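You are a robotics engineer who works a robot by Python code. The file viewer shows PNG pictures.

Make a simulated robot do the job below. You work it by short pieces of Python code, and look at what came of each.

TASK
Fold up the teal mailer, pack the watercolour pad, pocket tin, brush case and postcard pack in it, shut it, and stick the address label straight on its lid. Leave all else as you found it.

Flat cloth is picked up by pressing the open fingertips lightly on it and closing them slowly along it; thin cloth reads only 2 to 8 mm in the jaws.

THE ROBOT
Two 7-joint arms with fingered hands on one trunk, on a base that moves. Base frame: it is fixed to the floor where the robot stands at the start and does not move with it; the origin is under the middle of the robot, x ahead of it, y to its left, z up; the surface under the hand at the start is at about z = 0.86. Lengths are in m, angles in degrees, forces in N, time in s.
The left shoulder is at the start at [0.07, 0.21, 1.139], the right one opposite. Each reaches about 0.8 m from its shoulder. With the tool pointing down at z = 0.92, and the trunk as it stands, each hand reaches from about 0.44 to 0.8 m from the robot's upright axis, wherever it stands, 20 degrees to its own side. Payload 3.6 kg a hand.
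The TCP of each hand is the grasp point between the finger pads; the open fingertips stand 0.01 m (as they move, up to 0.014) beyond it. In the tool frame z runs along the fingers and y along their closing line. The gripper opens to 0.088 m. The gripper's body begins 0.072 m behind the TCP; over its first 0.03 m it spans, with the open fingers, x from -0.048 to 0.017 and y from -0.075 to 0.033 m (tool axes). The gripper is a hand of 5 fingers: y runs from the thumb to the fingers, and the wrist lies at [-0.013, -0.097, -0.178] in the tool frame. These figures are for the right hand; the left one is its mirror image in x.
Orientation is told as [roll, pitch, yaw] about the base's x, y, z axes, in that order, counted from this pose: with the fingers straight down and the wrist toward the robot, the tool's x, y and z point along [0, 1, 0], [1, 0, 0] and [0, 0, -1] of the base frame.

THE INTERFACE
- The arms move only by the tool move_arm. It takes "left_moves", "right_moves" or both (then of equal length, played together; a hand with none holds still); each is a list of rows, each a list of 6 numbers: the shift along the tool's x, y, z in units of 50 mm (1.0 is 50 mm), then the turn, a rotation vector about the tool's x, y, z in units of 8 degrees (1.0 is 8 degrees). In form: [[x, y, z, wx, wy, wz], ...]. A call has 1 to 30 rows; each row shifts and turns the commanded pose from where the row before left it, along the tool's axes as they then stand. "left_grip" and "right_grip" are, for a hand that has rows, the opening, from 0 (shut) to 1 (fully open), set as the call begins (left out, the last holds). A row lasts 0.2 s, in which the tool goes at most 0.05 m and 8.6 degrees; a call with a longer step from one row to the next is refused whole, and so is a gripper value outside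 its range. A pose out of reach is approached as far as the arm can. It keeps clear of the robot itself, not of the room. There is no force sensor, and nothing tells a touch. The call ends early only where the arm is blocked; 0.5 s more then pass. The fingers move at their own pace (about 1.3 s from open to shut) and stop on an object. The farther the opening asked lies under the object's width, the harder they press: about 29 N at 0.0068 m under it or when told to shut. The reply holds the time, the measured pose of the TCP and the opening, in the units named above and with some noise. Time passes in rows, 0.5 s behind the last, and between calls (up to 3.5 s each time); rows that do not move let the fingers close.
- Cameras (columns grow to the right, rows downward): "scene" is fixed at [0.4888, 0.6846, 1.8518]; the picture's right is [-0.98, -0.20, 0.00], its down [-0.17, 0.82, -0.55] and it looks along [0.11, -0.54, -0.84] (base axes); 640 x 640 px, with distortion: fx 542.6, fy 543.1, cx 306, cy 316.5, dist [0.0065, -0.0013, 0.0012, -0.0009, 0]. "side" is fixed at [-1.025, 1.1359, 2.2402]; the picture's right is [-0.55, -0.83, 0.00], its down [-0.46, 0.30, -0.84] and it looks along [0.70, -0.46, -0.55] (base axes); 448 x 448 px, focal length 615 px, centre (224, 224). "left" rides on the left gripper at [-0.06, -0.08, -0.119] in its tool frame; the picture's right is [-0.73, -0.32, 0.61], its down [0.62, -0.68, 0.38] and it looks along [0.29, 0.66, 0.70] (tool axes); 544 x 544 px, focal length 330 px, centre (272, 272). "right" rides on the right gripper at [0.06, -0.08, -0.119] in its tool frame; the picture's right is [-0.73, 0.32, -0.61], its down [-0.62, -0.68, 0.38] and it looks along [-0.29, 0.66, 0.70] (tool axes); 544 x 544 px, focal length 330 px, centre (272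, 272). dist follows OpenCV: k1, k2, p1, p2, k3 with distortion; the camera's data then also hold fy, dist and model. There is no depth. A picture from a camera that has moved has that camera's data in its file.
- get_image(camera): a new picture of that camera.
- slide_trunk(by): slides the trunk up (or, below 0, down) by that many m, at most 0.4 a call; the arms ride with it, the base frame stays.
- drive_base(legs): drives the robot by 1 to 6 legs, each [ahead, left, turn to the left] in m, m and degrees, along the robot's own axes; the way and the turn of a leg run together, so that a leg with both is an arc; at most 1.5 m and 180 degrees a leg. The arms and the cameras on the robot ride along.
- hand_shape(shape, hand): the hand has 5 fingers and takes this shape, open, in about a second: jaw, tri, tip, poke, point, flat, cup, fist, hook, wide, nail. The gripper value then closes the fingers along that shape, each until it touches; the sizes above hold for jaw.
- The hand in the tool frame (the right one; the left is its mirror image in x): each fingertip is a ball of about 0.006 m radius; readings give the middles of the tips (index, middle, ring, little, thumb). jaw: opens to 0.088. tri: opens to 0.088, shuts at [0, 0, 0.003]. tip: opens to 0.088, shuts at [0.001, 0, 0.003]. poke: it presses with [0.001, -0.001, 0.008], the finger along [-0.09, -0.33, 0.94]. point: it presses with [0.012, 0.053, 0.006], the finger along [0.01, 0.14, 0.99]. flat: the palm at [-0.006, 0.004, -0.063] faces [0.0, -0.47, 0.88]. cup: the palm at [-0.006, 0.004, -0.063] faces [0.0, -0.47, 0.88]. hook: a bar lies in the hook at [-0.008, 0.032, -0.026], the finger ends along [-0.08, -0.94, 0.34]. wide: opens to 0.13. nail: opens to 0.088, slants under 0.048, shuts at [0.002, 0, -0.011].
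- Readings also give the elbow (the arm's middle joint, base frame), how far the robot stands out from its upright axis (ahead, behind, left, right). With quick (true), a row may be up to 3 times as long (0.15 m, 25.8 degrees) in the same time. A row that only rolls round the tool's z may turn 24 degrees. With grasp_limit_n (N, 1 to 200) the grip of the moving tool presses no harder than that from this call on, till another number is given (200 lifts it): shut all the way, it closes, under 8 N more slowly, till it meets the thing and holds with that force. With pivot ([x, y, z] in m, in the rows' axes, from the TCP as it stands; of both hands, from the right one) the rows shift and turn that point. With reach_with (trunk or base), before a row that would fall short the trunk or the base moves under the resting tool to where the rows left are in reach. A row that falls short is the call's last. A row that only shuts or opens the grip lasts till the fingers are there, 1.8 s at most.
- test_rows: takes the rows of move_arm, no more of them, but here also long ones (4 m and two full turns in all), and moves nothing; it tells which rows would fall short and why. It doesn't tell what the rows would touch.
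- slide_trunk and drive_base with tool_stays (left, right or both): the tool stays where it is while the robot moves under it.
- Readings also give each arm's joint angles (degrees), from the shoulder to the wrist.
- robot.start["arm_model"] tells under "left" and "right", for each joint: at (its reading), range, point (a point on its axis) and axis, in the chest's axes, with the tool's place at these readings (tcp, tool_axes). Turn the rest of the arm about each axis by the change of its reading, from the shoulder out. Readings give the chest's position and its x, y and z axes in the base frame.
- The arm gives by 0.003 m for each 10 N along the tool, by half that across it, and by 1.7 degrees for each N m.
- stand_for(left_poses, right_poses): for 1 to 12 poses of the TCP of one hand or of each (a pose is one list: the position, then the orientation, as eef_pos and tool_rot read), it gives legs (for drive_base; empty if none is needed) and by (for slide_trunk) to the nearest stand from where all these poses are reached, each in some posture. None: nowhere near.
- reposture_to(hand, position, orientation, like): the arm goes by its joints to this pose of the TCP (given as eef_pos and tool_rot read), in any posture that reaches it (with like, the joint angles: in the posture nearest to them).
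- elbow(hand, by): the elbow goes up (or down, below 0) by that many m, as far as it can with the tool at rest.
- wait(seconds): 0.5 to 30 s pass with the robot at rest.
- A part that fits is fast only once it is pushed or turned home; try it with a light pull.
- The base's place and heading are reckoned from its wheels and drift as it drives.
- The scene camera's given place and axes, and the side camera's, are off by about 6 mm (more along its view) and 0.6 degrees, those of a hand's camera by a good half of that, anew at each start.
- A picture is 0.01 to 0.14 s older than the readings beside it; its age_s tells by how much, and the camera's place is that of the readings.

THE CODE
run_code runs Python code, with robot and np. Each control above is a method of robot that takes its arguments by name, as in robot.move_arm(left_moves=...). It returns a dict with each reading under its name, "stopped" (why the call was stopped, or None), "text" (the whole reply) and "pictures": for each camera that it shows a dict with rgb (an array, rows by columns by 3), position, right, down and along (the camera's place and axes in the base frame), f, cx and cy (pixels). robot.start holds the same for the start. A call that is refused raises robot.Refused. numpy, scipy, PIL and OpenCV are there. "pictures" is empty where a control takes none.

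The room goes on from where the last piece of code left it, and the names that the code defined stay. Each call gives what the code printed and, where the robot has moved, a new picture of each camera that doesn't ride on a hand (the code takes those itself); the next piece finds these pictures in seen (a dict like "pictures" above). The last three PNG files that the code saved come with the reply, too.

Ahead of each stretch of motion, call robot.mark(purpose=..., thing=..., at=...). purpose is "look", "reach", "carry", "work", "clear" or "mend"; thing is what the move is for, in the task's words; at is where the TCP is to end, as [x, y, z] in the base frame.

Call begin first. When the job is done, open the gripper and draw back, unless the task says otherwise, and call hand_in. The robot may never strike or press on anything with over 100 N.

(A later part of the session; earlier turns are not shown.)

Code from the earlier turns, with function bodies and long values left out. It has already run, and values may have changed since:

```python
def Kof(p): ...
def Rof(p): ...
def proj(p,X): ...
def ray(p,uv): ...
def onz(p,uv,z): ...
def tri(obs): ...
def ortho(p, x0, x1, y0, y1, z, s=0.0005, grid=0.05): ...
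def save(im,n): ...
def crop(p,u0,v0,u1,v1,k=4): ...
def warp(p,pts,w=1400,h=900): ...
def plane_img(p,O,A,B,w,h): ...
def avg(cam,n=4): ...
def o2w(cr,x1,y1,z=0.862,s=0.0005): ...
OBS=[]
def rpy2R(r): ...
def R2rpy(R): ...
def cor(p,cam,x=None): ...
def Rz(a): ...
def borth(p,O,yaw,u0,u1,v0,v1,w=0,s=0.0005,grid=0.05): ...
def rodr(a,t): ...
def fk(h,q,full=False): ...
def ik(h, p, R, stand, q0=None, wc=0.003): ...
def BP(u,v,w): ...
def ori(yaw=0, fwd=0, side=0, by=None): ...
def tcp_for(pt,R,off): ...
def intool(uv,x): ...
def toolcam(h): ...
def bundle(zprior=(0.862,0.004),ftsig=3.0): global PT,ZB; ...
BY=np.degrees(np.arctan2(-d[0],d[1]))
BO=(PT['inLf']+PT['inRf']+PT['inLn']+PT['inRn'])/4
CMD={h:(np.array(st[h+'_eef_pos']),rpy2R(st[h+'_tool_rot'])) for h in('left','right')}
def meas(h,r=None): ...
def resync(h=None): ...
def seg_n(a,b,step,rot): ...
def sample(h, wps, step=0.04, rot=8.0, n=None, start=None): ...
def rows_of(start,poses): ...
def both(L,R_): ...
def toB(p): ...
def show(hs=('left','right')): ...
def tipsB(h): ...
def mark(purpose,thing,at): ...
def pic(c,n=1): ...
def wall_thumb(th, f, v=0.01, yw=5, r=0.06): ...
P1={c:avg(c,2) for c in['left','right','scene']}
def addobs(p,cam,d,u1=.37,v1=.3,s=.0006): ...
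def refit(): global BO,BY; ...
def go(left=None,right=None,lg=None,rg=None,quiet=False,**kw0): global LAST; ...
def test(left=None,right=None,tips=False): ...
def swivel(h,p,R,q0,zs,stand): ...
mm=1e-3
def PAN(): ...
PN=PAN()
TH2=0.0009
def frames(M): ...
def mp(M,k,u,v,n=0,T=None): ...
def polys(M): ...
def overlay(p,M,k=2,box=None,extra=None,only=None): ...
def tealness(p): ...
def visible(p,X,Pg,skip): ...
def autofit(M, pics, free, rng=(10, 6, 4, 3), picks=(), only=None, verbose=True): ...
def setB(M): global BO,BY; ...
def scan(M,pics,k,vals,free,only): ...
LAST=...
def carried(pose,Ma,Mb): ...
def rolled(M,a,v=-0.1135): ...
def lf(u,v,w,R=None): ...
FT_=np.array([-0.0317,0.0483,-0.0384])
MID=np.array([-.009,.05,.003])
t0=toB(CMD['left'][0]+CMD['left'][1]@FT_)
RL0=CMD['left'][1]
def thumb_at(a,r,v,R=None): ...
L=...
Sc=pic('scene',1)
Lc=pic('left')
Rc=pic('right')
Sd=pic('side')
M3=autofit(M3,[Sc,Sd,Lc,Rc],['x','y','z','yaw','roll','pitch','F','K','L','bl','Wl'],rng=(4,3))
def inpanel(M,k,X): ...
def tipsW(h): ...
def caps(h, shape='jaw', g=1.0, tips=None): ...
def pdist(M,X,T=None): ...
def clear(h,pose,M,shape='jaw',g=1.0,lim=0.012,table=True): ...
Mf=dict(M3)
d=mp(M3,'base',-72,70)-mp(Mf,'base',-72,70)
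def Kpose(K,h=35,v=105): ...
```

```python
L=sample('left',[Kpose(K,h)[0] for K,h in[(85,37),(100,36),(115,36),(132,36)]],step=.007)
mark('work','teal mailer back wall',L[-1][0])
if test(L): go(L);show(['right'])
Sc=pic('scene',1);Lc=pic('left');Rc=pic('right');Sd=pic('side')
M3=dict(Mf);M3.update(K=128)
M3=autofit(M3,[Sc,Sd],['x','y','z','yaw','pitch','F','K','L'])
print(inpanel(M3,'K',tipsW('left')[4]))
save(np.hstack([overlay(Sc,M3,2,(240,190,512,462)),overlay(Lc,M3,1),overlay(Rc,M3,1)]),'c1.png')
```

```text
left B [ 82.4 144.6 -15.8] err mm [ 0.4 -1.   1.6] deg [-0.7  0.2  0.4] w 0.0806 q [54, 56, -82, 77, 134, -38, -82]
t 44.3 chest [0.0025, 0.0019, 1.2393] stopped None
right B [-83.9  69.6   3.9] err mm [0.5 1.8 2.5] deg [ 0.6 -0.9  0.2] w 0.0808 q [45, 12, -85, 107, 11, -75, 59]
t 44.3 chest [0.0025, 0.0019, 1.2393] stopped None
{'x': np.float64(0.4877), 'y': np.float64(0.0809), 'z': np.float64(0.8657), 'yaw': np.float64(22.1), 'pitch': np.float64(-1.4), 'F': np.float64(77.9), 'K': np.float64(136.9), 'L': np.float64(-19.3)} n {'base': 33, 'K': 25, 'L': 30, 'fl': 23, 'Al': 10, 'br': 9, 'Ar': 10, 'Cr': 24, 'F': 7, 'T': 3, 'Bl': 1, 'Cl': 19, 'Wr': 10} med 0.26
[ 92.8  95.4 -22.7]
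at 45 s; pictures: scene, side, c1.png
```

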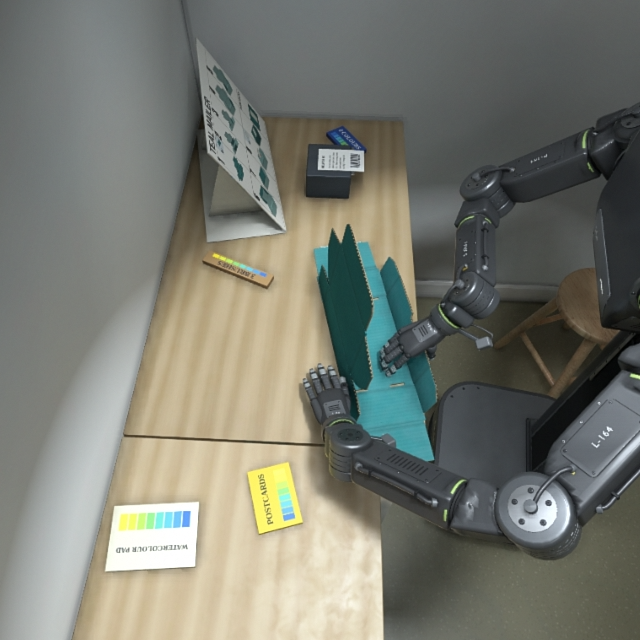

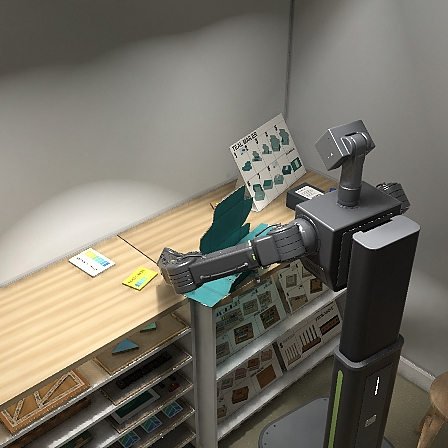

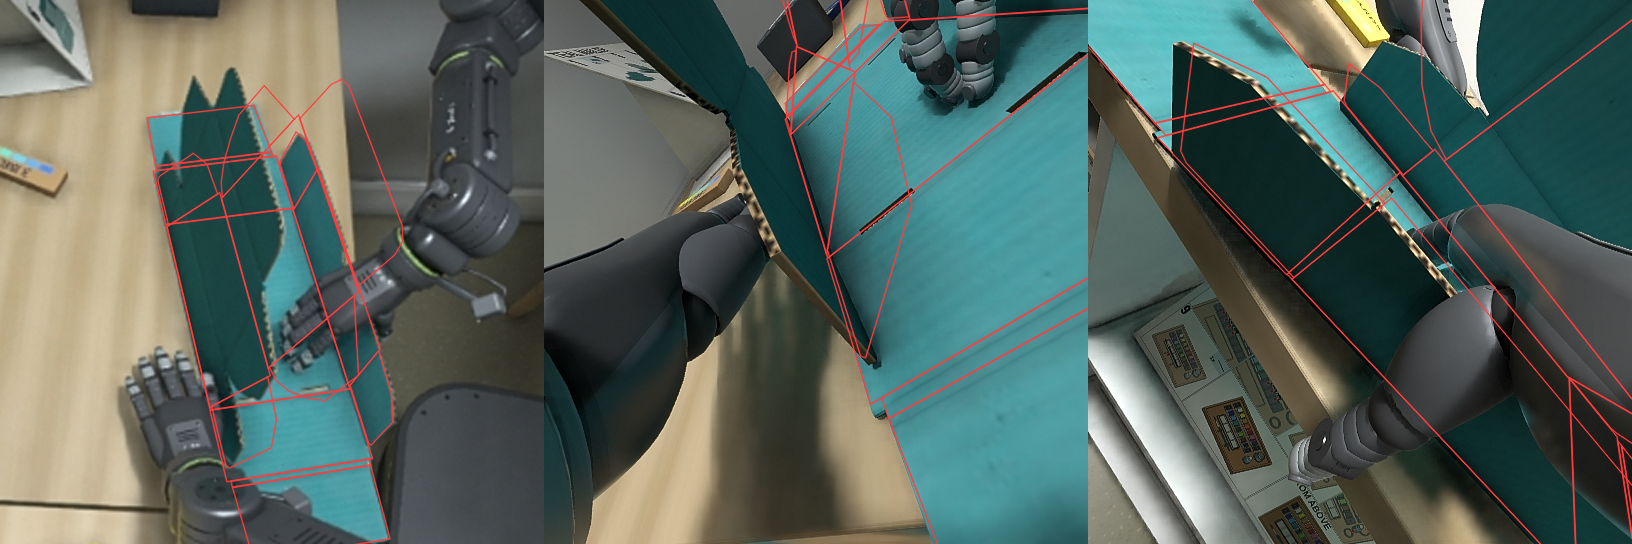

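```python
M3.update(K=104,L=0,pitch=0,z=ZB-TH2,roll=0)
M3=autofit(M3,[Sc,Sd],['x','y','yaw','F','K','L'])
M3=autofit(M3,[Sc,Sd,Lc,Rc],['x','y','yaw','F','K','L','bl'],rng=(4,3))
print(inpanel(M3,'K',tipsW('left')),inpanel(M3,'base',tipsW('right')))
save(np.hstack([overlay(Sc,M3,2,(240,190,512,462)),overlay(Lc,M3,1),overlay(Rc,M3,1)]),'c1.png')
```

```text
{'x': np.float64(0.4869), 'y': np.float64(0.0819), 'yaw': np.float64(21.8), 'F': np.float64(76.8), 'K': np.float64(98.4), 'L': np.float64(0.3)} n {'base': 34, 'F': 25, 'K': 28, 'T': 47, 'fl': 23, 'Wr': 24, 'br': 22, 'fr': 14, 'Ar': 11, 'Cr': 42, 'L': 11, 'Wl': 17, 'Al': 9, 'Cl': 19} med 0.5
{'x': np.float64(0.4868), 'y': np.float64(0.0829), 'yaw': np.float64(21.6), 'F': np.float64(76.8), 'K': np.float64(100.8), 'L': np.float64(-3.0), 'bl': np.float64(1.5)} n {'base': 36, 'F': 27, 'K': 34, 'T': 47, 'fl': 20, 'Cl': 36, 'Wr': 25, 'br': 24, 'fr': 16, 'Ar': 13, 'Cr': 79, 'L': 12, 'Wl': 17, 'Al': 19, 'bl': 18, 'Br': 1} med 0.52
[[ 92.7  60.4 -22.4]
 [ 88.4  51.5 -40.9]
 [ 86.3  59.7 -59.1]
 [ 87.9  82.  -77.2]
 [107.1  93.8  -5.4]] [[ -27.2   81.8    6.3]
 [ -22.2   67.9    5.9]
 [ -19.2   54.7    8.9]
 [ -20.9   41.3   24.2]
 [-123.    57.8    0.9]]
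at 45 s; pictures: c1.png
```

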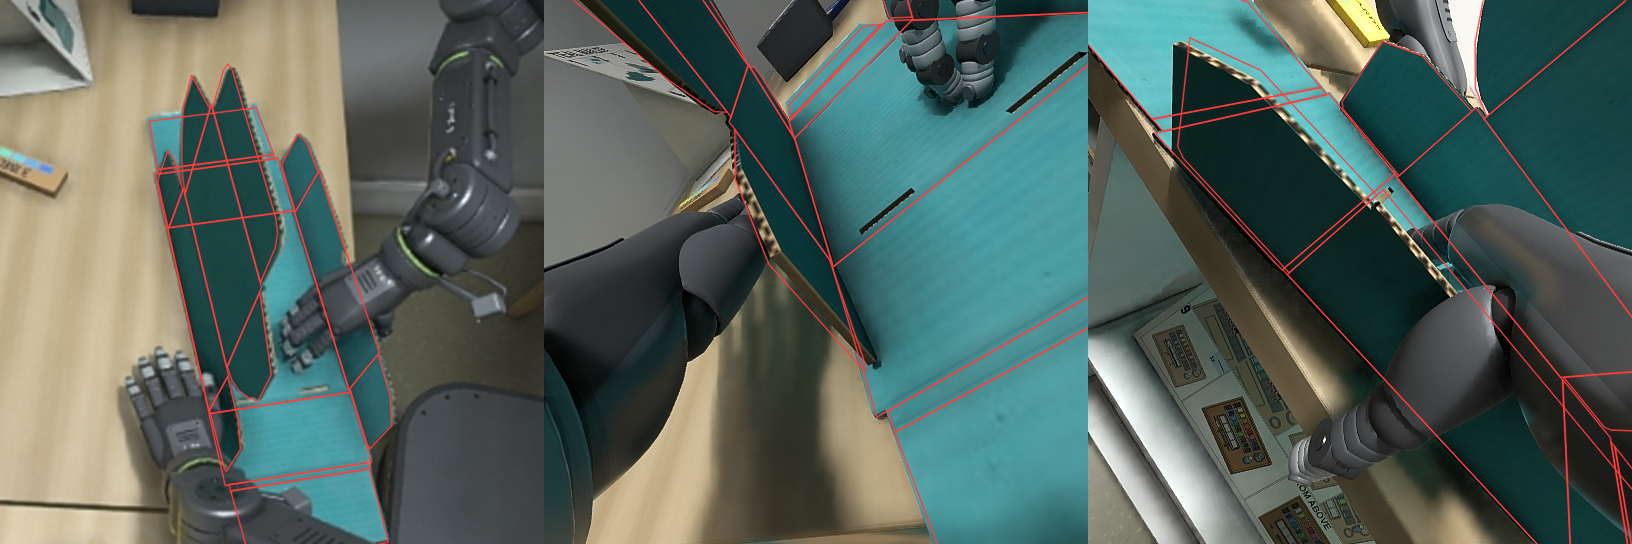

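```python
Mf=dict(M3);Mf.update(K=99,L=0,bl=0,F=72);setB(Mf)
wp=[Kpose(K,h,v)[0] for K,h,v in[(80,36,94),(62,42,92),(55,56,85),(62,61,83)]]
L=sample('left',wp,step=.011)
L+=sample('left',[Kpose(K,h,83)[0] for K,h in[(80,61),(95,60),(110,59),(122,58),(134,57)]],step=.010,start=L[-1])
R_=sample('right',[(CMD['right'][0]+[0,0,-.003],CMD['right'][1])],n=3)
for K,h in((55,56),(134,57)):
    pz,m=Kpose(K,h,83);print(clear('left',pz,m,'flat'),'|',clear('right',meas('right'),m))
mark('work','teal mailer back wall',L[-1][0])
if test(L,R_): go(L,R_)
Sc=pic('scene',1);Lc=pic('left');Rc=pic('right');Sd=pic('side')
M3=dict(Mf);M3.update(K=128)
M3=autofit(M3,[Sc,Sd],['x','y','yaw','F','K','L'])
print(inpanel(M3,'K',tipsW('left')[4]))
save(np.hstack([overlay(Sc,M3,2,(240,190,512,462)),overlay(Lc,M3,1),overlay(Rc,M3,1)]),'c1.png')
```

```text
K:thumb -1, L:thumb 5, Wl:palm -5, bl:thenar -2 | base:middle -1, F:thenar 6, table:thumb -5
K:thumb 1, bl:thumb 9 | base:middle -1, F:thenar 6, table:thumb -5
left B [ 67.9 121.6  -3.2] err mm [-0.5 -0.4 -0.2] deg [-0.4  0.1  0.2] w 0.0806 q [58, 60, -88, 88, 132, -32, -76]
right B [-73.7  67.3   5.3] err mm [1.1 2.3 6.9] deg [ 0.9 -1.6  0. ] w 0.0806 q [44, 12, -85, 107, 10, -74, 60]
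t 48.7 chest [0.0002, 0.0013, 1.2386] stopped None
{'x': np.float64(0.4876), 'y': np.float64(0.0797), 'yaw': np.float64(22.1), 'F': np.float64(76.1), 'K': np.float64(131.0), 'L': np.float64(-3.4)} n {'base': 25, 'K': 24, 'L': 22, 'T': 25, 'fl': 21, 'Al': 10, 'Wr': 29, 'br': 24, 'Ar': 20, 'Cr': 36, 'F': 7, 'Bl': 1, 'Cl': 17} med 0.29
[126.8  85.6  -9.9]
at 50 s; pictures: scene, side, c1.png
```

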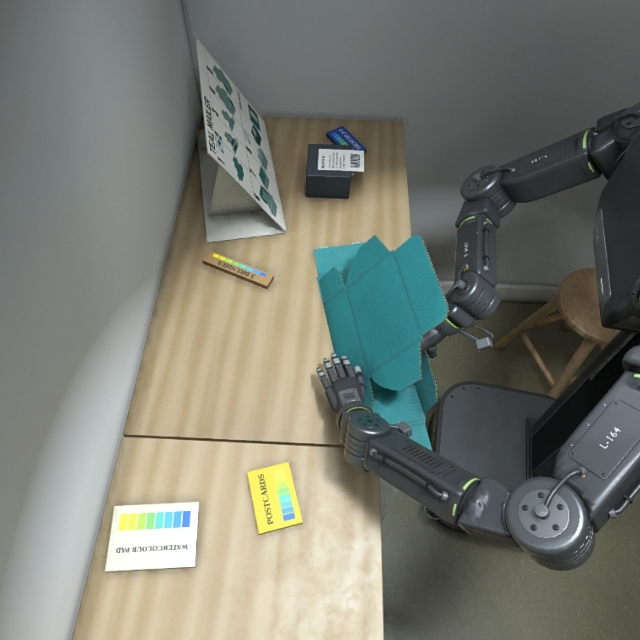

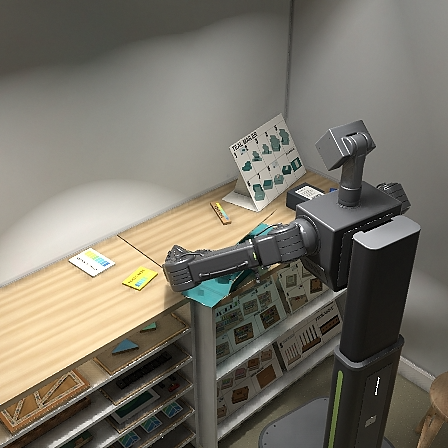

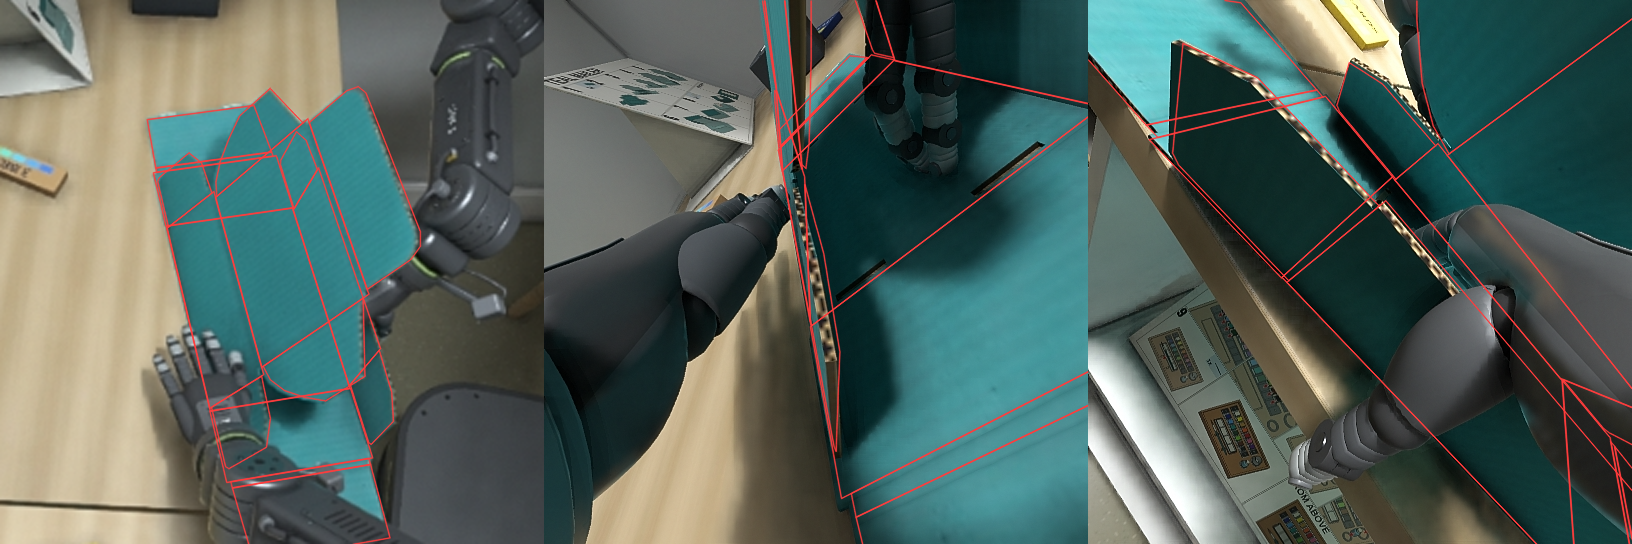

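```python
Mf=dict(M3);Mf.update(L=0,F=72);setB(Mf)
L=sample('left',[Kpose(K,h,85)[0] for K,h in[(138,55),(146,55)]],step=.006)
mark('work','teal mailer back wall',L[-1][0])
if test(L): go(L)
Sc=pic('scene',1);Sd=pic('side');Lc=pic('left')
M3.update(K=142,L=-3);M3=autofit(M3,[Sc,Sd],['x','y','yaw','K','L','T'])
save(np.hstack([overlay(Sc,M3,2,(240,190,512,462)),overlay(Lc,M3,1)]),'c1.png')
```

```text
left B [ 60.9 123.9 -10.1] err mm [-0.5  0.1  2. ] deg [-0.7  0.2  0.2] w 0.0806 q [56, 60, -87, 88, 132, -30, -77]
t 51.5 chest [-0.0001, 0.0018, 1.2386] stopped None
{'x': np.float64(0.4879), 'y': np.float64(0.0794), 'yaw': np.float64(22.1), 'K': np.float64(127.2), 'L': np.float64(9.7), 'T': np.float64(22.7)} n {'base': 23, 'K': 31, 'L': 33, 'T': 14, 'fl': 18, 'Al': 10, 'Wr': 22, 'br': 19, 'Ar': 10, 'Cr': 29, 'F': 4, 'Bl': 1, 'Cl': 17} med 0.28
at 52 s; pictures: scene, side, c1.png
```

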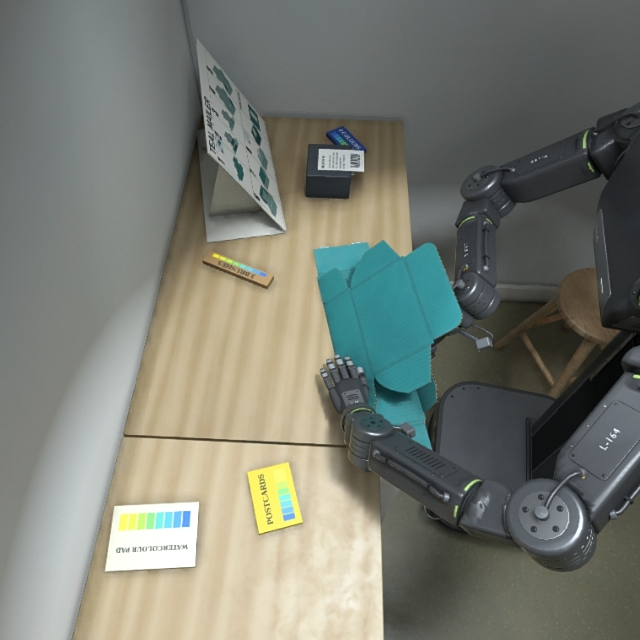

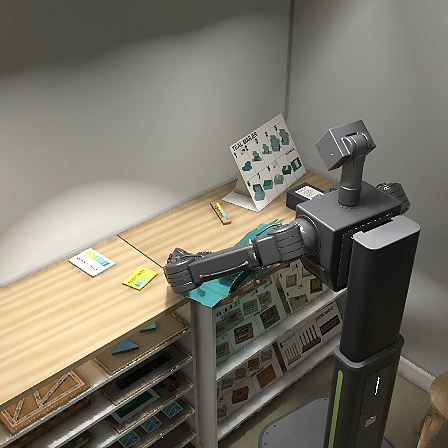

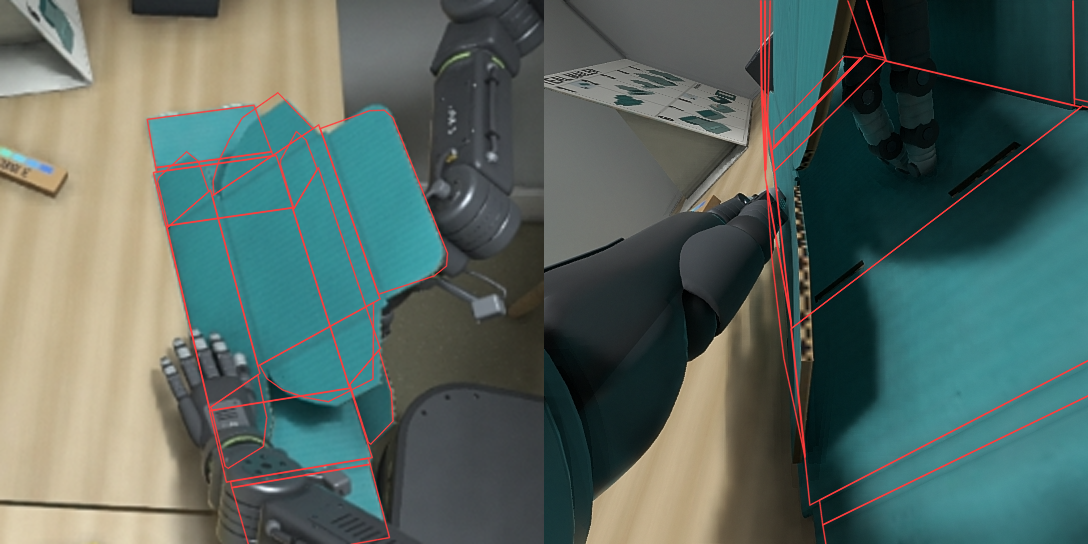

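```python
Mr=dict(Mf);Mr.update(K=66,L=0,T=0,F=72)
FI=np.array([0.,0.085,-0.0184])  # between index and middle tips, flat hand
def against(h,M,k,f,R,ref,shape='jaw',g=1.0,side=-1,gap=0.0):
    # put the reference point over panel point f, on the outer side, and back off along the normal till the hand just touches
    T=frames(M);n=T[k][0][:,2]*side;N,X,r=caps(h,shape,g);p=tcp_for(mp(M,k,f[0],f[1]),R,ref)
    for d in np.arange(0.08,-0.02,-0.0005):
        W=X@R.T+p+n*d
        Y=(W-T[k][1])@T[k][0];G=np.array(PN[k][3])*mm;Bv=np.roll(G,-1,0)-G;dd=Y[:,None,:2]-G[None]
        tt=np.clip((dd*Bv).sum(2)/(Bv**2).sum(1),0,1);de=np.linalg.norm(dd-tt[...,None]*Bv,axis=2).min(1)
        cr=Bv[None,:,0]*dd[...,1]-Bv[None,:,1]*dd[...,0];ins=np.all(cr>=0,1)|np.all(cr<=0,1)
        D=np.sqrt(np.where(ins,0,de)**2+Y[:,2]**2)-TH2-r
        if D.min()<=gap: break
    i=D.argmin();against.info=(N[i],np.round(Y[i]*1000).tolist())
    return (p+n*d,R)
Mr['bl']=0
pe0=against('left',Mr,'bl',(72+32,110.5+50),ori(-88,8),FI,'flat',gap=.006);print(against.info,clear('left',pe0,Mr,'flat'))
wp=[Kpose(K,55,85)[0] for K in(125,100,78)]
pz=Kpose(58,52,90)[0];wp.append((pz[0]+Rz(BY)@np.array([.008,0,0]),pz[1]));wp.append(pe0)
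L=sample('left',wp,step=.02)
for pz in L[3:]: print(np.round(toB(pz[0]+pz[1]@FI)*1000),clear('left',pz,Mr,'flat',lim=.005))
Rh=ori(14,3);ph=tcp_for(BP(-.022,-.055,.0005),Rh,MID)
R_=[CMD['right']]*6+sample('right',[(CMD['right'][0]+[0,0,.013],CMD['right'][1],.013),(ph+[0,0,.012],Rh,.04),(ph,Rh,.006)])
print(len(L),len(R_),clear('right',(ph+[0,0,.005],Rh),Mr),test(L,R_))
```

```text
(np.str_('index'), [110.0, 182.0, -13.0]) bl:index 6, table:middle 12
[135.  48.  35.] K:thumb 1, Wl:palm 4, bl:thenar 1
[147.  55.  28.] 
[140.  72.  26.] 
[134.  90.  24.] bl:thumb 4
[128. 107.  23.] bl:thumb -2
[121. 125.  21.] bl:thumb -7
[115. 143.  19.] bl:thumb -1
[109. 161.  18.] 
11 13 base:middle -1, F:thenar 4, table:thumb -2 True
at 54 s; pictures: scene, side
```

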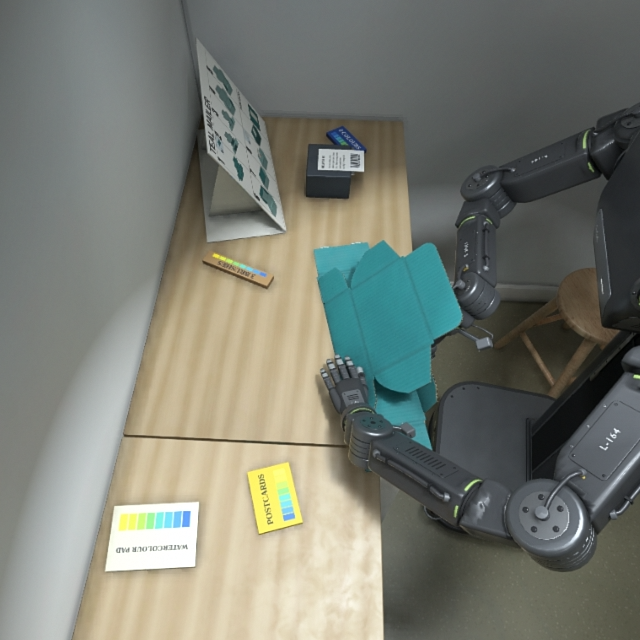

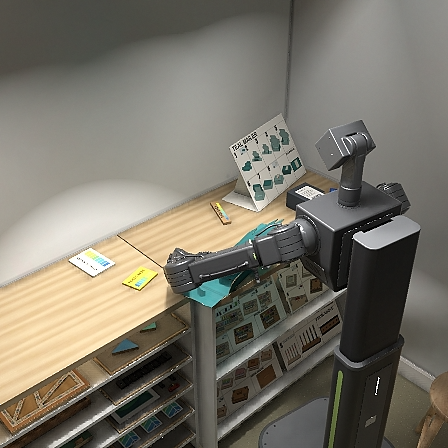

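```python
pe0=against('left',Mr,'bl',(72+38,110.5+50),ori(-88,6),FI,'flat',gap=.006)
wp=[Kpose(K,55,85)[0] for K in(125,100,78)]
pz=Kpose(58,52,90)[0];pz=(pz[0]+Rz(BY)@np.array([.008,0,0]),pz[1]);wp+=[pz,(tcp_for(BP(.138,.15,.027),ori(-88,8),FI),ori(-88,8),.03),pe0]
L=sample('left',wp,step=.02)
print([clear('left',pz,Mr,'flat',lim=.004) for pz in L[4:]])
Rh=ori(18,-1);ph=tcp_for(BP(-.024,-.05,.0005),Rh,MID);du=Rz(BY)@np.array([-.005,0,0])
R_=[CMD['right']]*7+sample('right',[(CMD['right'][0]+[0,0,.014]+du*.5,CMD['right'][1],.014),(ph+[0,0,.012]+du,Rh,.04),(ph,Rh,.007)])
print([clear('right',pz,Mr,lim=.004) for pz in R_[7:]])
mark('reach','teal mailer ear',L[-1][0])
if test(L,R_): go(L,R_)
Sc=pic('scene',1);Lc=pic('left');Rc=pic('right');Sd=pic('side')
M=autofit(Mr,[Sc,Sd],['x','y','yaw','F','K','L'])
M=autofit(M,[Sc,Sd,Lc,Rc],['x','y','yaw','F','K','L','T','bl','Wl'],rng=(4,3))
save(np.hstack([overlay(Sc,M,2,(220,200,492,472)),overlay(Lc,M,1),overlay(Rc,M,1)]),'c1.png')
```

```text
['', '', '', '', '', '']
['base:middle 4, table:thumb 2', '', '', '', '', 'base:middle 0, table:middle 2', 'base:middle -6, F:thenar 2, table:middle -4']
left B [108.4 243.1  -5.3] err mm [-0.4  0.  -1.1] deg [-0.2 -0.1 -0. ] w 0.0806 q [57, 65, -84, 75, 132, -47, -84]
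right B [-73.9 -54.8   9.5] err mm [0.4 2.1 5.1] deg [ 0.6 -0.9 -0.1] w 0.0801 q [50, 32, -81, 112, 30, -61, 44]
t 58.2 chest [0.0014, 0.0011, 1.2389] stopped None
{'x': np.float64(0.4875), 'y': np.float64(0.0813), 'yaw': np.float64(22.0), 'F': np.float64(78.0), 'K': np.float64(71.1), 'L': np.float64(-1.0)} n {'F': 29, 'L': 12, 'T': 62, 'Wl': 40, 'bl': 4, 'fl': 28, 'Al': 12, 'Cl': 24, 'Wr': 39, 'br': 16, 'fr': 11, 'Cr': 52, 'base': 10, 'K': 1, 'Ar': 2} med 0.46
{'x': np.float64(0.4886), 'y': np.float64(0.0808), 'yaw': np.float64(21.8), 'F': np.float64(76.7), 'K': np.float64(69.7), 'L': np.float64(0.7), 'T': np.float64(1.3), 'bl': np.float64(2.6), 'Wl': np.float64(2.9)} n {'F': 29, 'L': 16, 'T': 61, 'Wl': 46, 'bl': 18, 'fl': 25, 'Al': 17, 'Cl': 37, 'Wr': 39, 'br': 23, 'fr': 16, 'Cr': 78, 'base': 10, 'K': 5, 'Ar': 5} med 0.48
at 59 s; pictures: scene, side, c1.png
```

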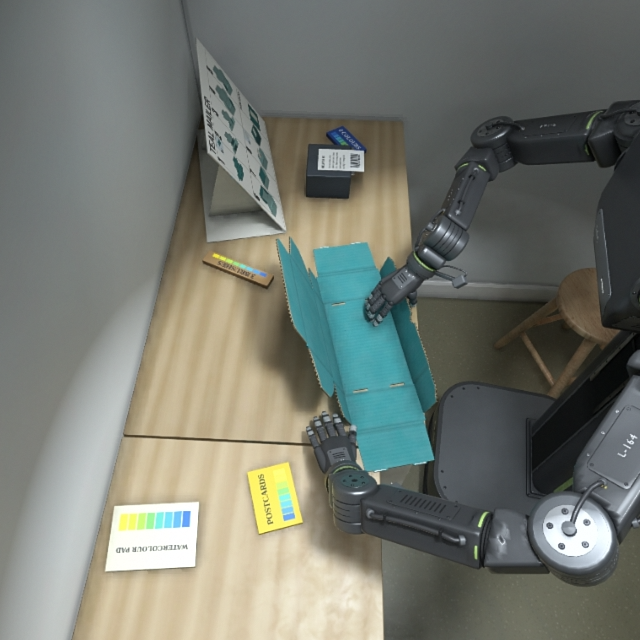

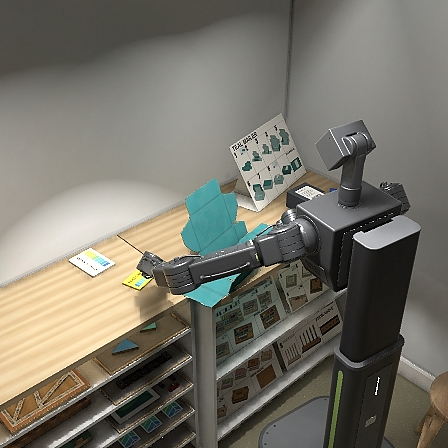

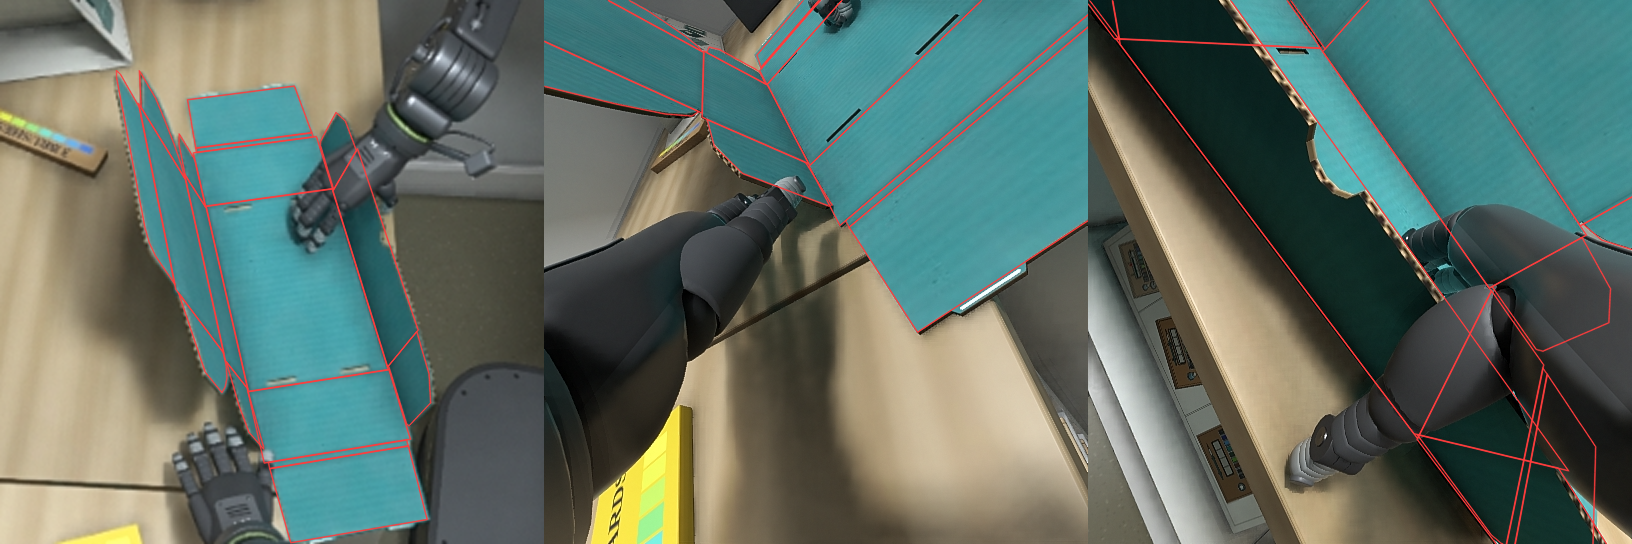

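```python
setB(M);M.update(L=0,T=0,bl=0,Wl=0)
def earpath(h,k,rows,M,ref,shape='flat',g=1.0,verbose=True):
    wall='K' if k[0]=='b' else 'F';su=1 if k[0]=='b' else -1;sv=1 if k[1]=='l' else -1;out=[]
    for e,dw,hh,s,R in rows:
        m=dict(M);m[k]=e;m[wall]=M[wall]+dw
        pz=against(h,m,k,(su*(72+hh),sv*(110.5+s)),R,ref,shape,g);out.append(pz)
        if verbose: print(e,np.round(toB(pz[0]+R@ref)*1000),against.info,clear(h,pz,m,shape,g,lim=.006))
    return out
rows=[(0,0,38,50,ori(-88,6)),(25,4,34,53,ori(-88,4)),(50,5,28,55,ori(-85,2)),(75,3,24,55,ori(-80,0)),(100,-2,22,54,ori(-72,0)),(122,-5,22,54,ori(-64,0)),(143,-8,22,54,ori(-58,0))]
E=earpath('left','bl',rows,M,FI)
```

```text
0 [103. 160.  28.] (np.str_('index'), [115.0, 177.0, -7.0]) bl:index -0
25 [ 73. 165.  34.] (np.str_('index'), [105.0, 171.0, -7.0]) bl:index -0
50 [ 46. 154.  35.] (np.str_('index'), [100.0, 175.0, -7.0]) bl:index -0
75 [ 30. 132.  37.] (np.str_('index'), [95.0, 176.0, -7.0]) bl:index -0
100 [ 30. 110.  40.] (np.str_('middle'), [95.0, 155.0, -7.0]) bl:middle -0
122 [34. 92. 41.] (np.str_('middle'), [96.0, 156.0, -7.0]) bl:middle -0
143 [44. 76. 39.] (np.str_('middle'), [96.0, 158.0, -7.0]) bl:middle -0
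at 59 s; pictures: none, as the robot has not moved
```

```python
rows=[(0,0,38,46,ori(-88,6)),(25,4,34,46,ori(-88,4)),(50,5,28,45,ori(-85,2)),(75,3,24,46,ori(-80,0)),(100,-2,22,52,ori(-72,0)),(122,-5,22,55,ori(-64,0)),(143,-8,22,55,ori(-58,0))]
E=earpath('left','bl',rows,M,FI,verbose=False)
L=sample('left',E,step=.013)
mark('work','teal mailer ear',L[-1][0])
if test(L): go(L)
Sc=pic('scene',1);Lc=pic('left');Rc=pic('right');Sd=pic('side')
m=dict(M);m.update(bl=140,K=63)
m=autofit(m,[Sc,Sd],['x','y','yaw','K'])
save(np.hstack([overlay(Sc,m,4,(300,320,436,456)),overlay(Lc,m,1),overlay(Rc,m,1)]),'c1.png')
```

```text
left B [ -2.3 146.8  21.2] err mm [-0.7 -0.3  0.2] deg [ 0.1  0.3 -0.2] w 0.0001 q [64, 70, -95, 120, 46, -36, 31]
t 62.2 chest [0.0017, 0.0019, 1.2375] stopped None
{'x': np.float64(0.4888), 'y': np.float64(0.0818), 'yaw': np.float64(22.0), 'K': np.float64(61.3)} n {'base': 14, 'F': 32, 'K': 6, 'L': 8, 'T': 53, 'Wl': 44, 'bl': 5, 'fl': 15, 'Al': 21, 'Bl': 3, 'Cl': 37, 'Wr': 42, 'br': 21, 'fr': 11, 'Cr': 53, 'Ar': 2} med 0.26
at 62 s; pictures: scene, side, c1.png
```

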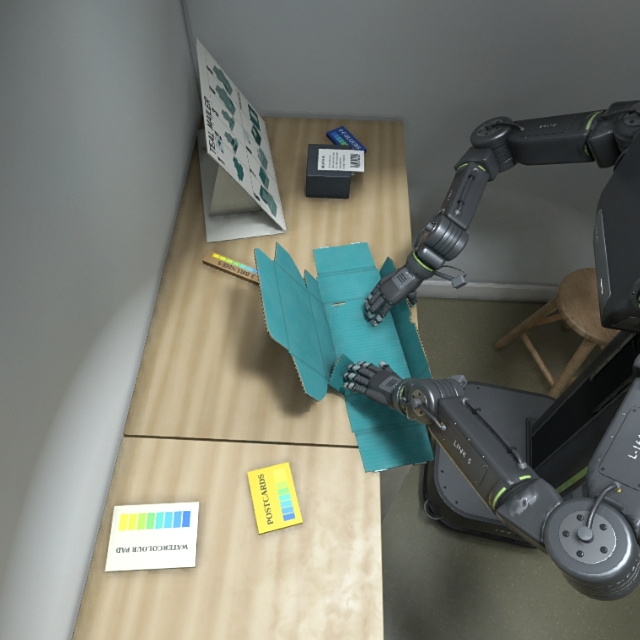

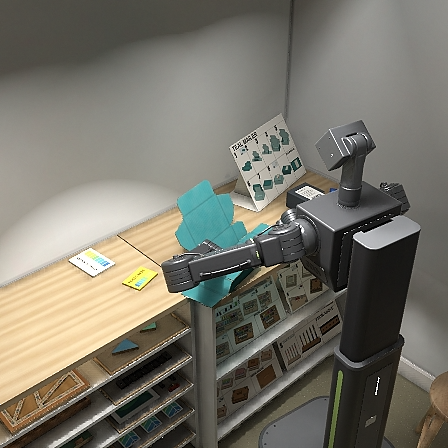

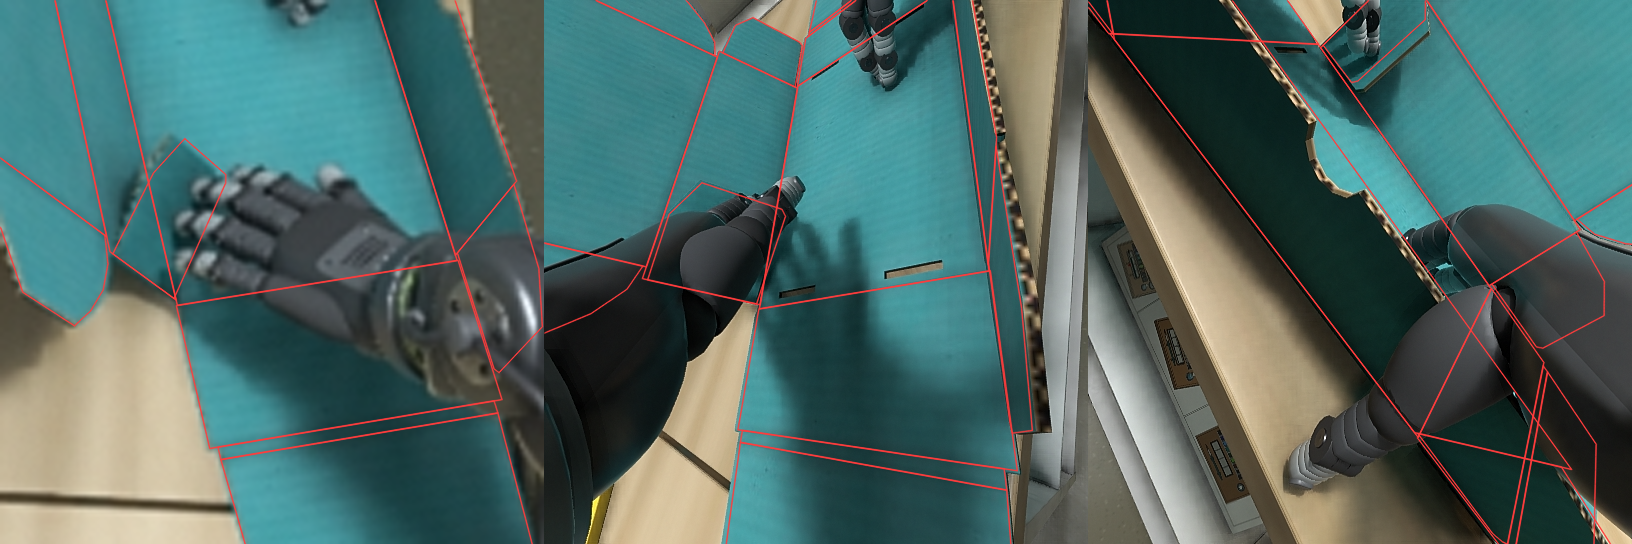

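```python
M.update(x=m['x'],y=m['y'],yaw=m['yaw'],bl=72,K=69,F=76);setB(M)
rows=[(0,0,36,48,ori(-55,2)),(25,3,32,48,ori(-60,0)),(50,4,28,49,ori(-68,0)),(75,2,25,51,ori(-78,0)),(100,-1,24,52,ori(-88,0)),(122,-3,24,50,ori(-98,0)),(143,-5,24,48,ori(-104,0))]
E=earpath('left','fl',rows,M,FI)
def fi(u,v,w,R): return (tcp_for(BP(u,v,w),R,FI),R)
pre=(E[0][0]+Rz(BY)@np.array([-.012,.012,0]),E[0][1])
W=[fi(.015,.115,.04,ori(-62,0)),fi(-.015,.17,.04,ori(-66,0)),fi(-.06,.205,.04,ori(-66,0)),fi(-.115,.205,.035,ori(-60,2)),pre]
L=sample('left',W,step=.03)
print([clear('left',pz,M,'flat',lim=.006) for pz in L])
L2=sample('left',E,step=.013,start=L[-1]);print(len(L),len(L2),test(L+L2))
```

```text
0 [-107.  158.   27.] (np.str_('ring'), [-105.0, 176.0, -7.0]) fl:ring -0
25 [-74. 162.  31.] (np.str_('ring'), [-102.0, 182.0, -5.0]) fl:ring -0
50 [-48. 152.  32.] (np.str_('middle'), [-96.0, 166.0, -7.0]) fl:middle -0
75 [-32. 134.  33.] (np.str_('middle'), [-92.0, 170.0, -7.0]) fl:middle -0
100 [-27. 110.  36.] (np.str_('middle'), [-91.0, 171.0, -7.0]) bl:little -2, fl:middle -0
122 [-35.  90.  36.] (np.str_('middle'), [-91.0, 169.0, -7.0]) bl:littleP 6, fl:middle -0
143 [-46.  78.  34.] (np.str_('index'), [-101.0, 149.0, -7.0]) fl:index -0
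['bl:ring -7', 'bl:middle -3', '', '', '', '', '', '', '', '']
left hand would fall short: row 10 (row 10: joint 3, 4 at its end (1 is at the shoulder); short by 0.006 m and 1.0 degrees; another posture of the arm reaches the last pose; with reach_with the robot looks for a place from which the rows are in reach)
10 15 False
at 62 s; pictures: scene, side
```

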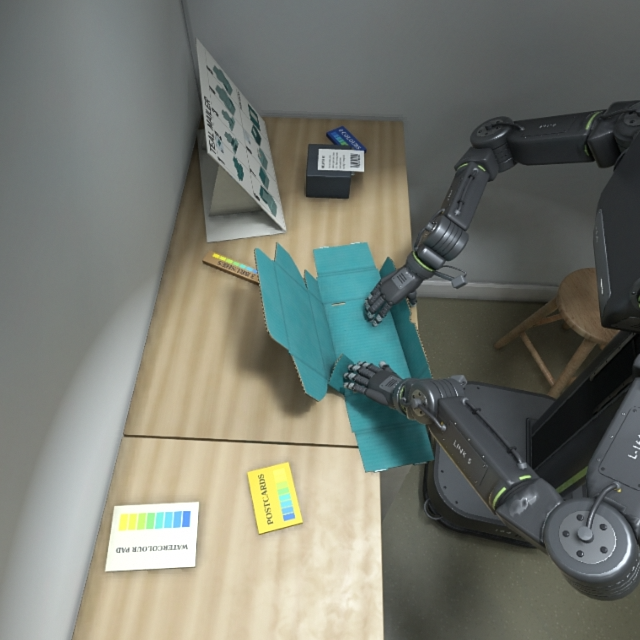

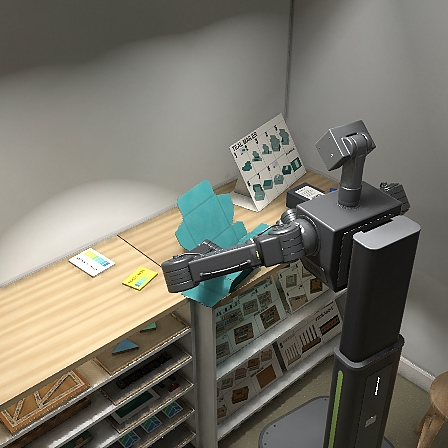

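```python
rows=[(0,0,36,32,ori(-74,2)),(25,3,32,36,ori(-72,0)),(50,4,28,41,ori(-72,0)),(75,2,25,44,ori(-76,0)),(100,-1,24,45,ori(-82,0)),(122,-3,24,48,ori(-94,0)),(144,-6,24,52,ori(-104,0))]
E=earpath('left','fl',rows,M,FI)
pre=(E[0][0]+Rz(BY)@np.array([-.010,.012,0]),E[0][1])
W=[fi(.015,.115,.04,ori(-62,0)),fi(-.015,.17,.04,ori(-68,0)),fi(-.06,.20,.04,ori(-73,0)),fi(-.128,.195,.032,ori(-75,2)),pre]
L=sample('left',W,step=.03)
print([clear('left',pz,M,'flat',lim=.006) for pz in L])
L2=sample('left',E,step=.014,start=L[-1])
if test(L+L2):
    mark('work','teal mailer ear',L2[-1][0]);go(L+L2)
    Sc=pic('scene',1);Lc=pic('left');Rc=pic('right');Sd=pic('side')
    m=dict(M);m.update(fl=144,F=70)
    m=autofit(m,[Sc,Sd],['x','y','yaw','K','F','bl'])
    save(np.hstack([overlay(Sc,m,4,(310,320,446,456)),overlay(Lc,m,1),overlay(Rc,m,1)]),'c1.png')
```

```text
0 [-125.  143.   23.] (np.str_('little'), [-110.0, 177.0, -7.0]) fl:little -0
25 [-85. 153.  29.] (np.str_('ring'), [-101.0, 167.0, -7.0]) fl:ring -0
50 [-55. 148.  31.] (np.str_('ring'), [-98.0, 178.0, -6.0]) fl:ring -0
75 [-38. 133.  32.] (np.str_('middle'), [-92.0, 163.0, -7.0]) fl:middle -0
100 [-34. 111.  34.] (np.str_('middle'), [-91.0, 164.0, -7.0]) fl:middle -0
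122 [-36.  91.  35.] (np.str_('index'), [-101.0, 149.0, -7.0]) fl:index -0
144 [-45.  74.  35.] (np.str_('index'), [-101.0, 153.0, -7.0]) fl:index -0
['bl:ring -7', 'bl:middle -3', '', '', '', '', '', '', '', '']
left B [-23.7 156.5  15.2] err mm [ 0.3  0.3 -1. ] deg [0.  0.  0.1] w 0.0001 q [78, 67, -110, 109, 109, -36, -59]
t 68.4 chest [0.0017, 0.0002, 1.2386] stopped None
{'x': np.float64(0.4894), 'y': np.float64(0.0807), 'yaw': np.float64(21.8), 'K': np.float64(68.7), 'F': np.float64(78.5), 'bl': np.float64(72.0)} n {'base': 18, 'F': 33, 'K': 4, 'L': 20, 'T': 11, 'Wl': 8, 'bl': 4, 'Al': 29, 'Cl': 41, 'Wr': 16, 'br': 19, 'fr': 11, 'Cr': 53, 'fl': 4, 'Ar': 1} med 0.49
at 69 s; pictures: scene, side, c1.png
```

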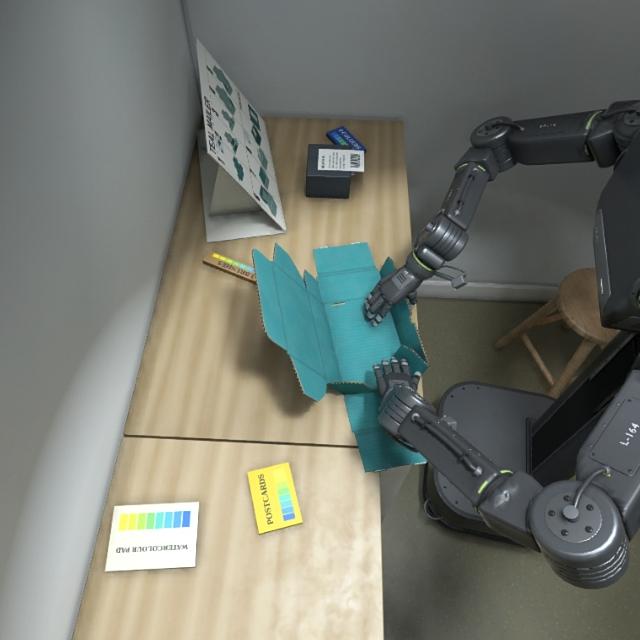

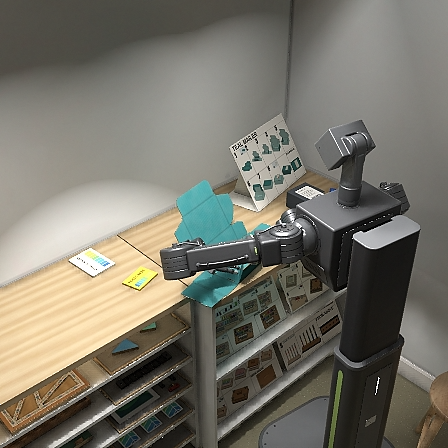

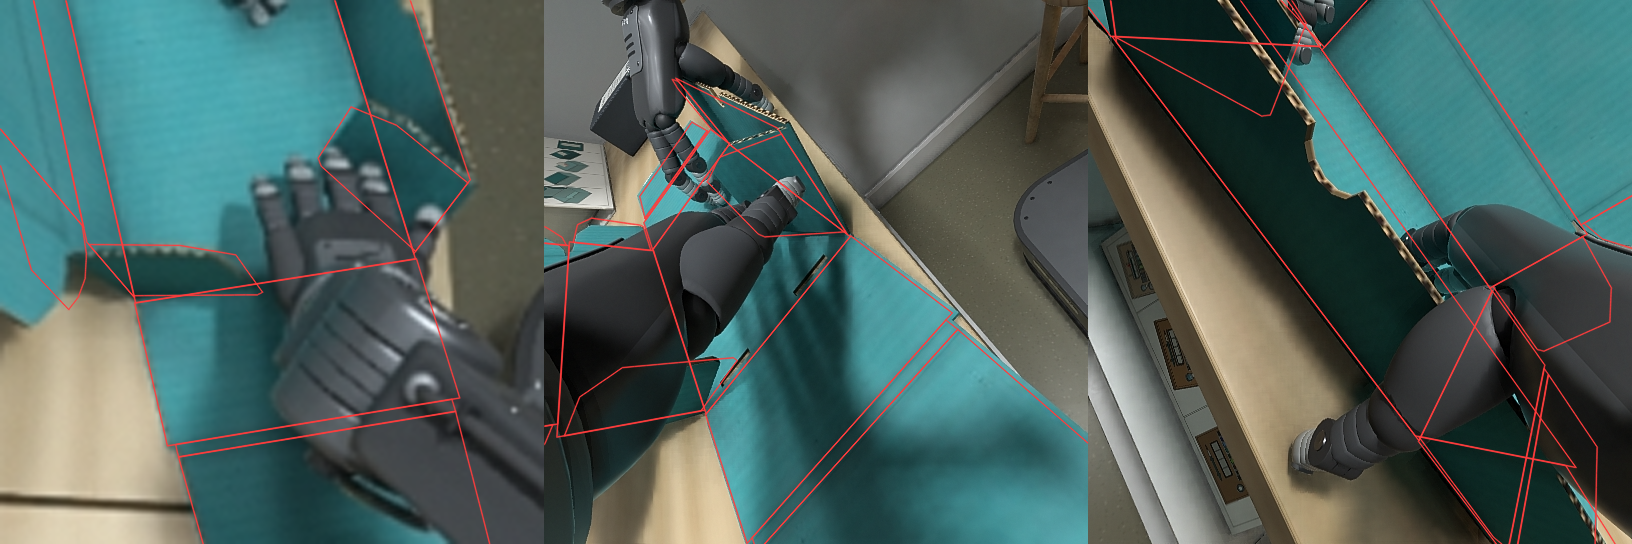

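```python
m.update(K=60,F=74,bl=70)
m=autofit(m,[Sc,Sd],['x','y','yaw','K','L','F'])
m=autofit(m,[Sc,Sd,Lc],['bl','fl','K','F'],rng=(5,3))
print(clear('left',meas('left'),m,'flat'),'|',clear('right',meas('right'),m));show();print(np.round(tipsB('right')*1000,1))
save(np.hstack([overlay(Sc,m,2,(220,200,492,472)),overlay(Lc,m,1)]),'c1.png')
```

```text
{'x': np.float64(0.4888), 'y': np.float64(0.0818), 'yaw': np.float64(21.9), 'K': np.float64(61.2), 'L': np.float64(-1.3), 'F': np.float64(78.9)} n {'base': 18, 'F': 33, 'K': 6, 'L': 7, 'T': 52, 'Wl': 38, 'bl': 5, 'Al': 29, 'Cl': 42, 'Wr': 41, 'br': 20, 'fr': 11, 'Cr': 54, 'fl': 4, 'Ar': 1} med 0.26
{'bl': np.float64(72.9), 'fl': np.float64(144.0), 'K': np.float64(61.2), 'F': np.float64(76.9)} n {'base': 19, 'F': 68, 'K': 9, 'L': 7, 'T': 52, 'Wl': 38, 'bl': 11, 'Al': 56, 'Cl': 44, 'Wr': 44, 'br': 25, 'fr': 16, 'Cr': 84, 'fl': 12, 'Ar': 3, 'Br': 1} med 0.5
fl:index -3 | base:middle 1, F:palm 10, table:middle 3
left B [-23.7 156.5  15.2] err mm [ 0.3  0.3 -1. ] deg [0.  0.  0.1] w 0.0001 q [78, 67, -110, 109, 109, -36, -59]
right B [-74.9 -57.    9.7] err mm [1.1 1.5 5.3] deg [ 0.6 -1.  -0.2] w 0.077 q [50, 32, -81, 112, 30, -61, 44]
t 68.4 chest [0.0017, 0.0002, 1.2386] stopped None
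[[ -29.9  -37.1    7.9]
 [ -24.3  -50.2    6.8]
 [ -18.9  -63.2   10.4]
 [ -18.2  -76.3   26. ]
 [-117.5  -70.4    7.8]]
at 69 s; pictures: c1.png
```

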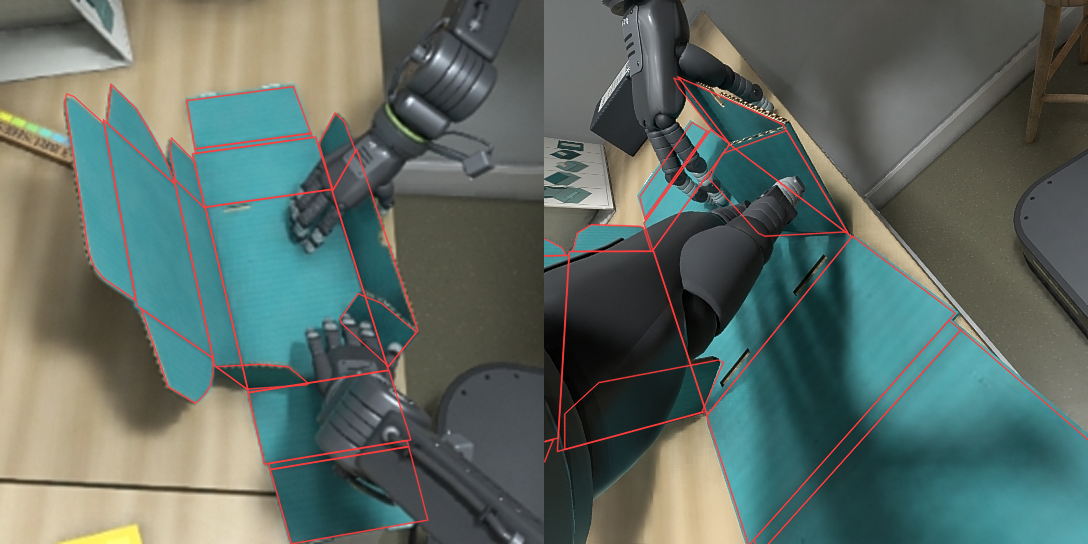

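```python
M.update(x=m['x'],y=m['y'],yaw=m['yaw'],K=61,F=77,bl=73,fl=73);setB(M)
ZT=ZB-2*TH2
a=borth(Lc,BO,BY,-.16,.12,.1,.45,w=-.002,s=.0005,grid=.02)
pL=P1['left'];
b=borth(Sc,BO,BY,-.16,.12,.1,.45,w=-.002,s=.0005,grid=.05)
cands=[o[0] for o in OBS]
print(onz(Sc,[[381,475],[383,600],[300,443]],ZT))
save(b,'c1.png')
```

```text
[[0.41970808 0.3546836  0.86188133]
 [0.38949068 0.55536257 0.86188133]
 [0.57742343 0.32665374 0.86188133]]
at 69 s; pictures: c1.png
```

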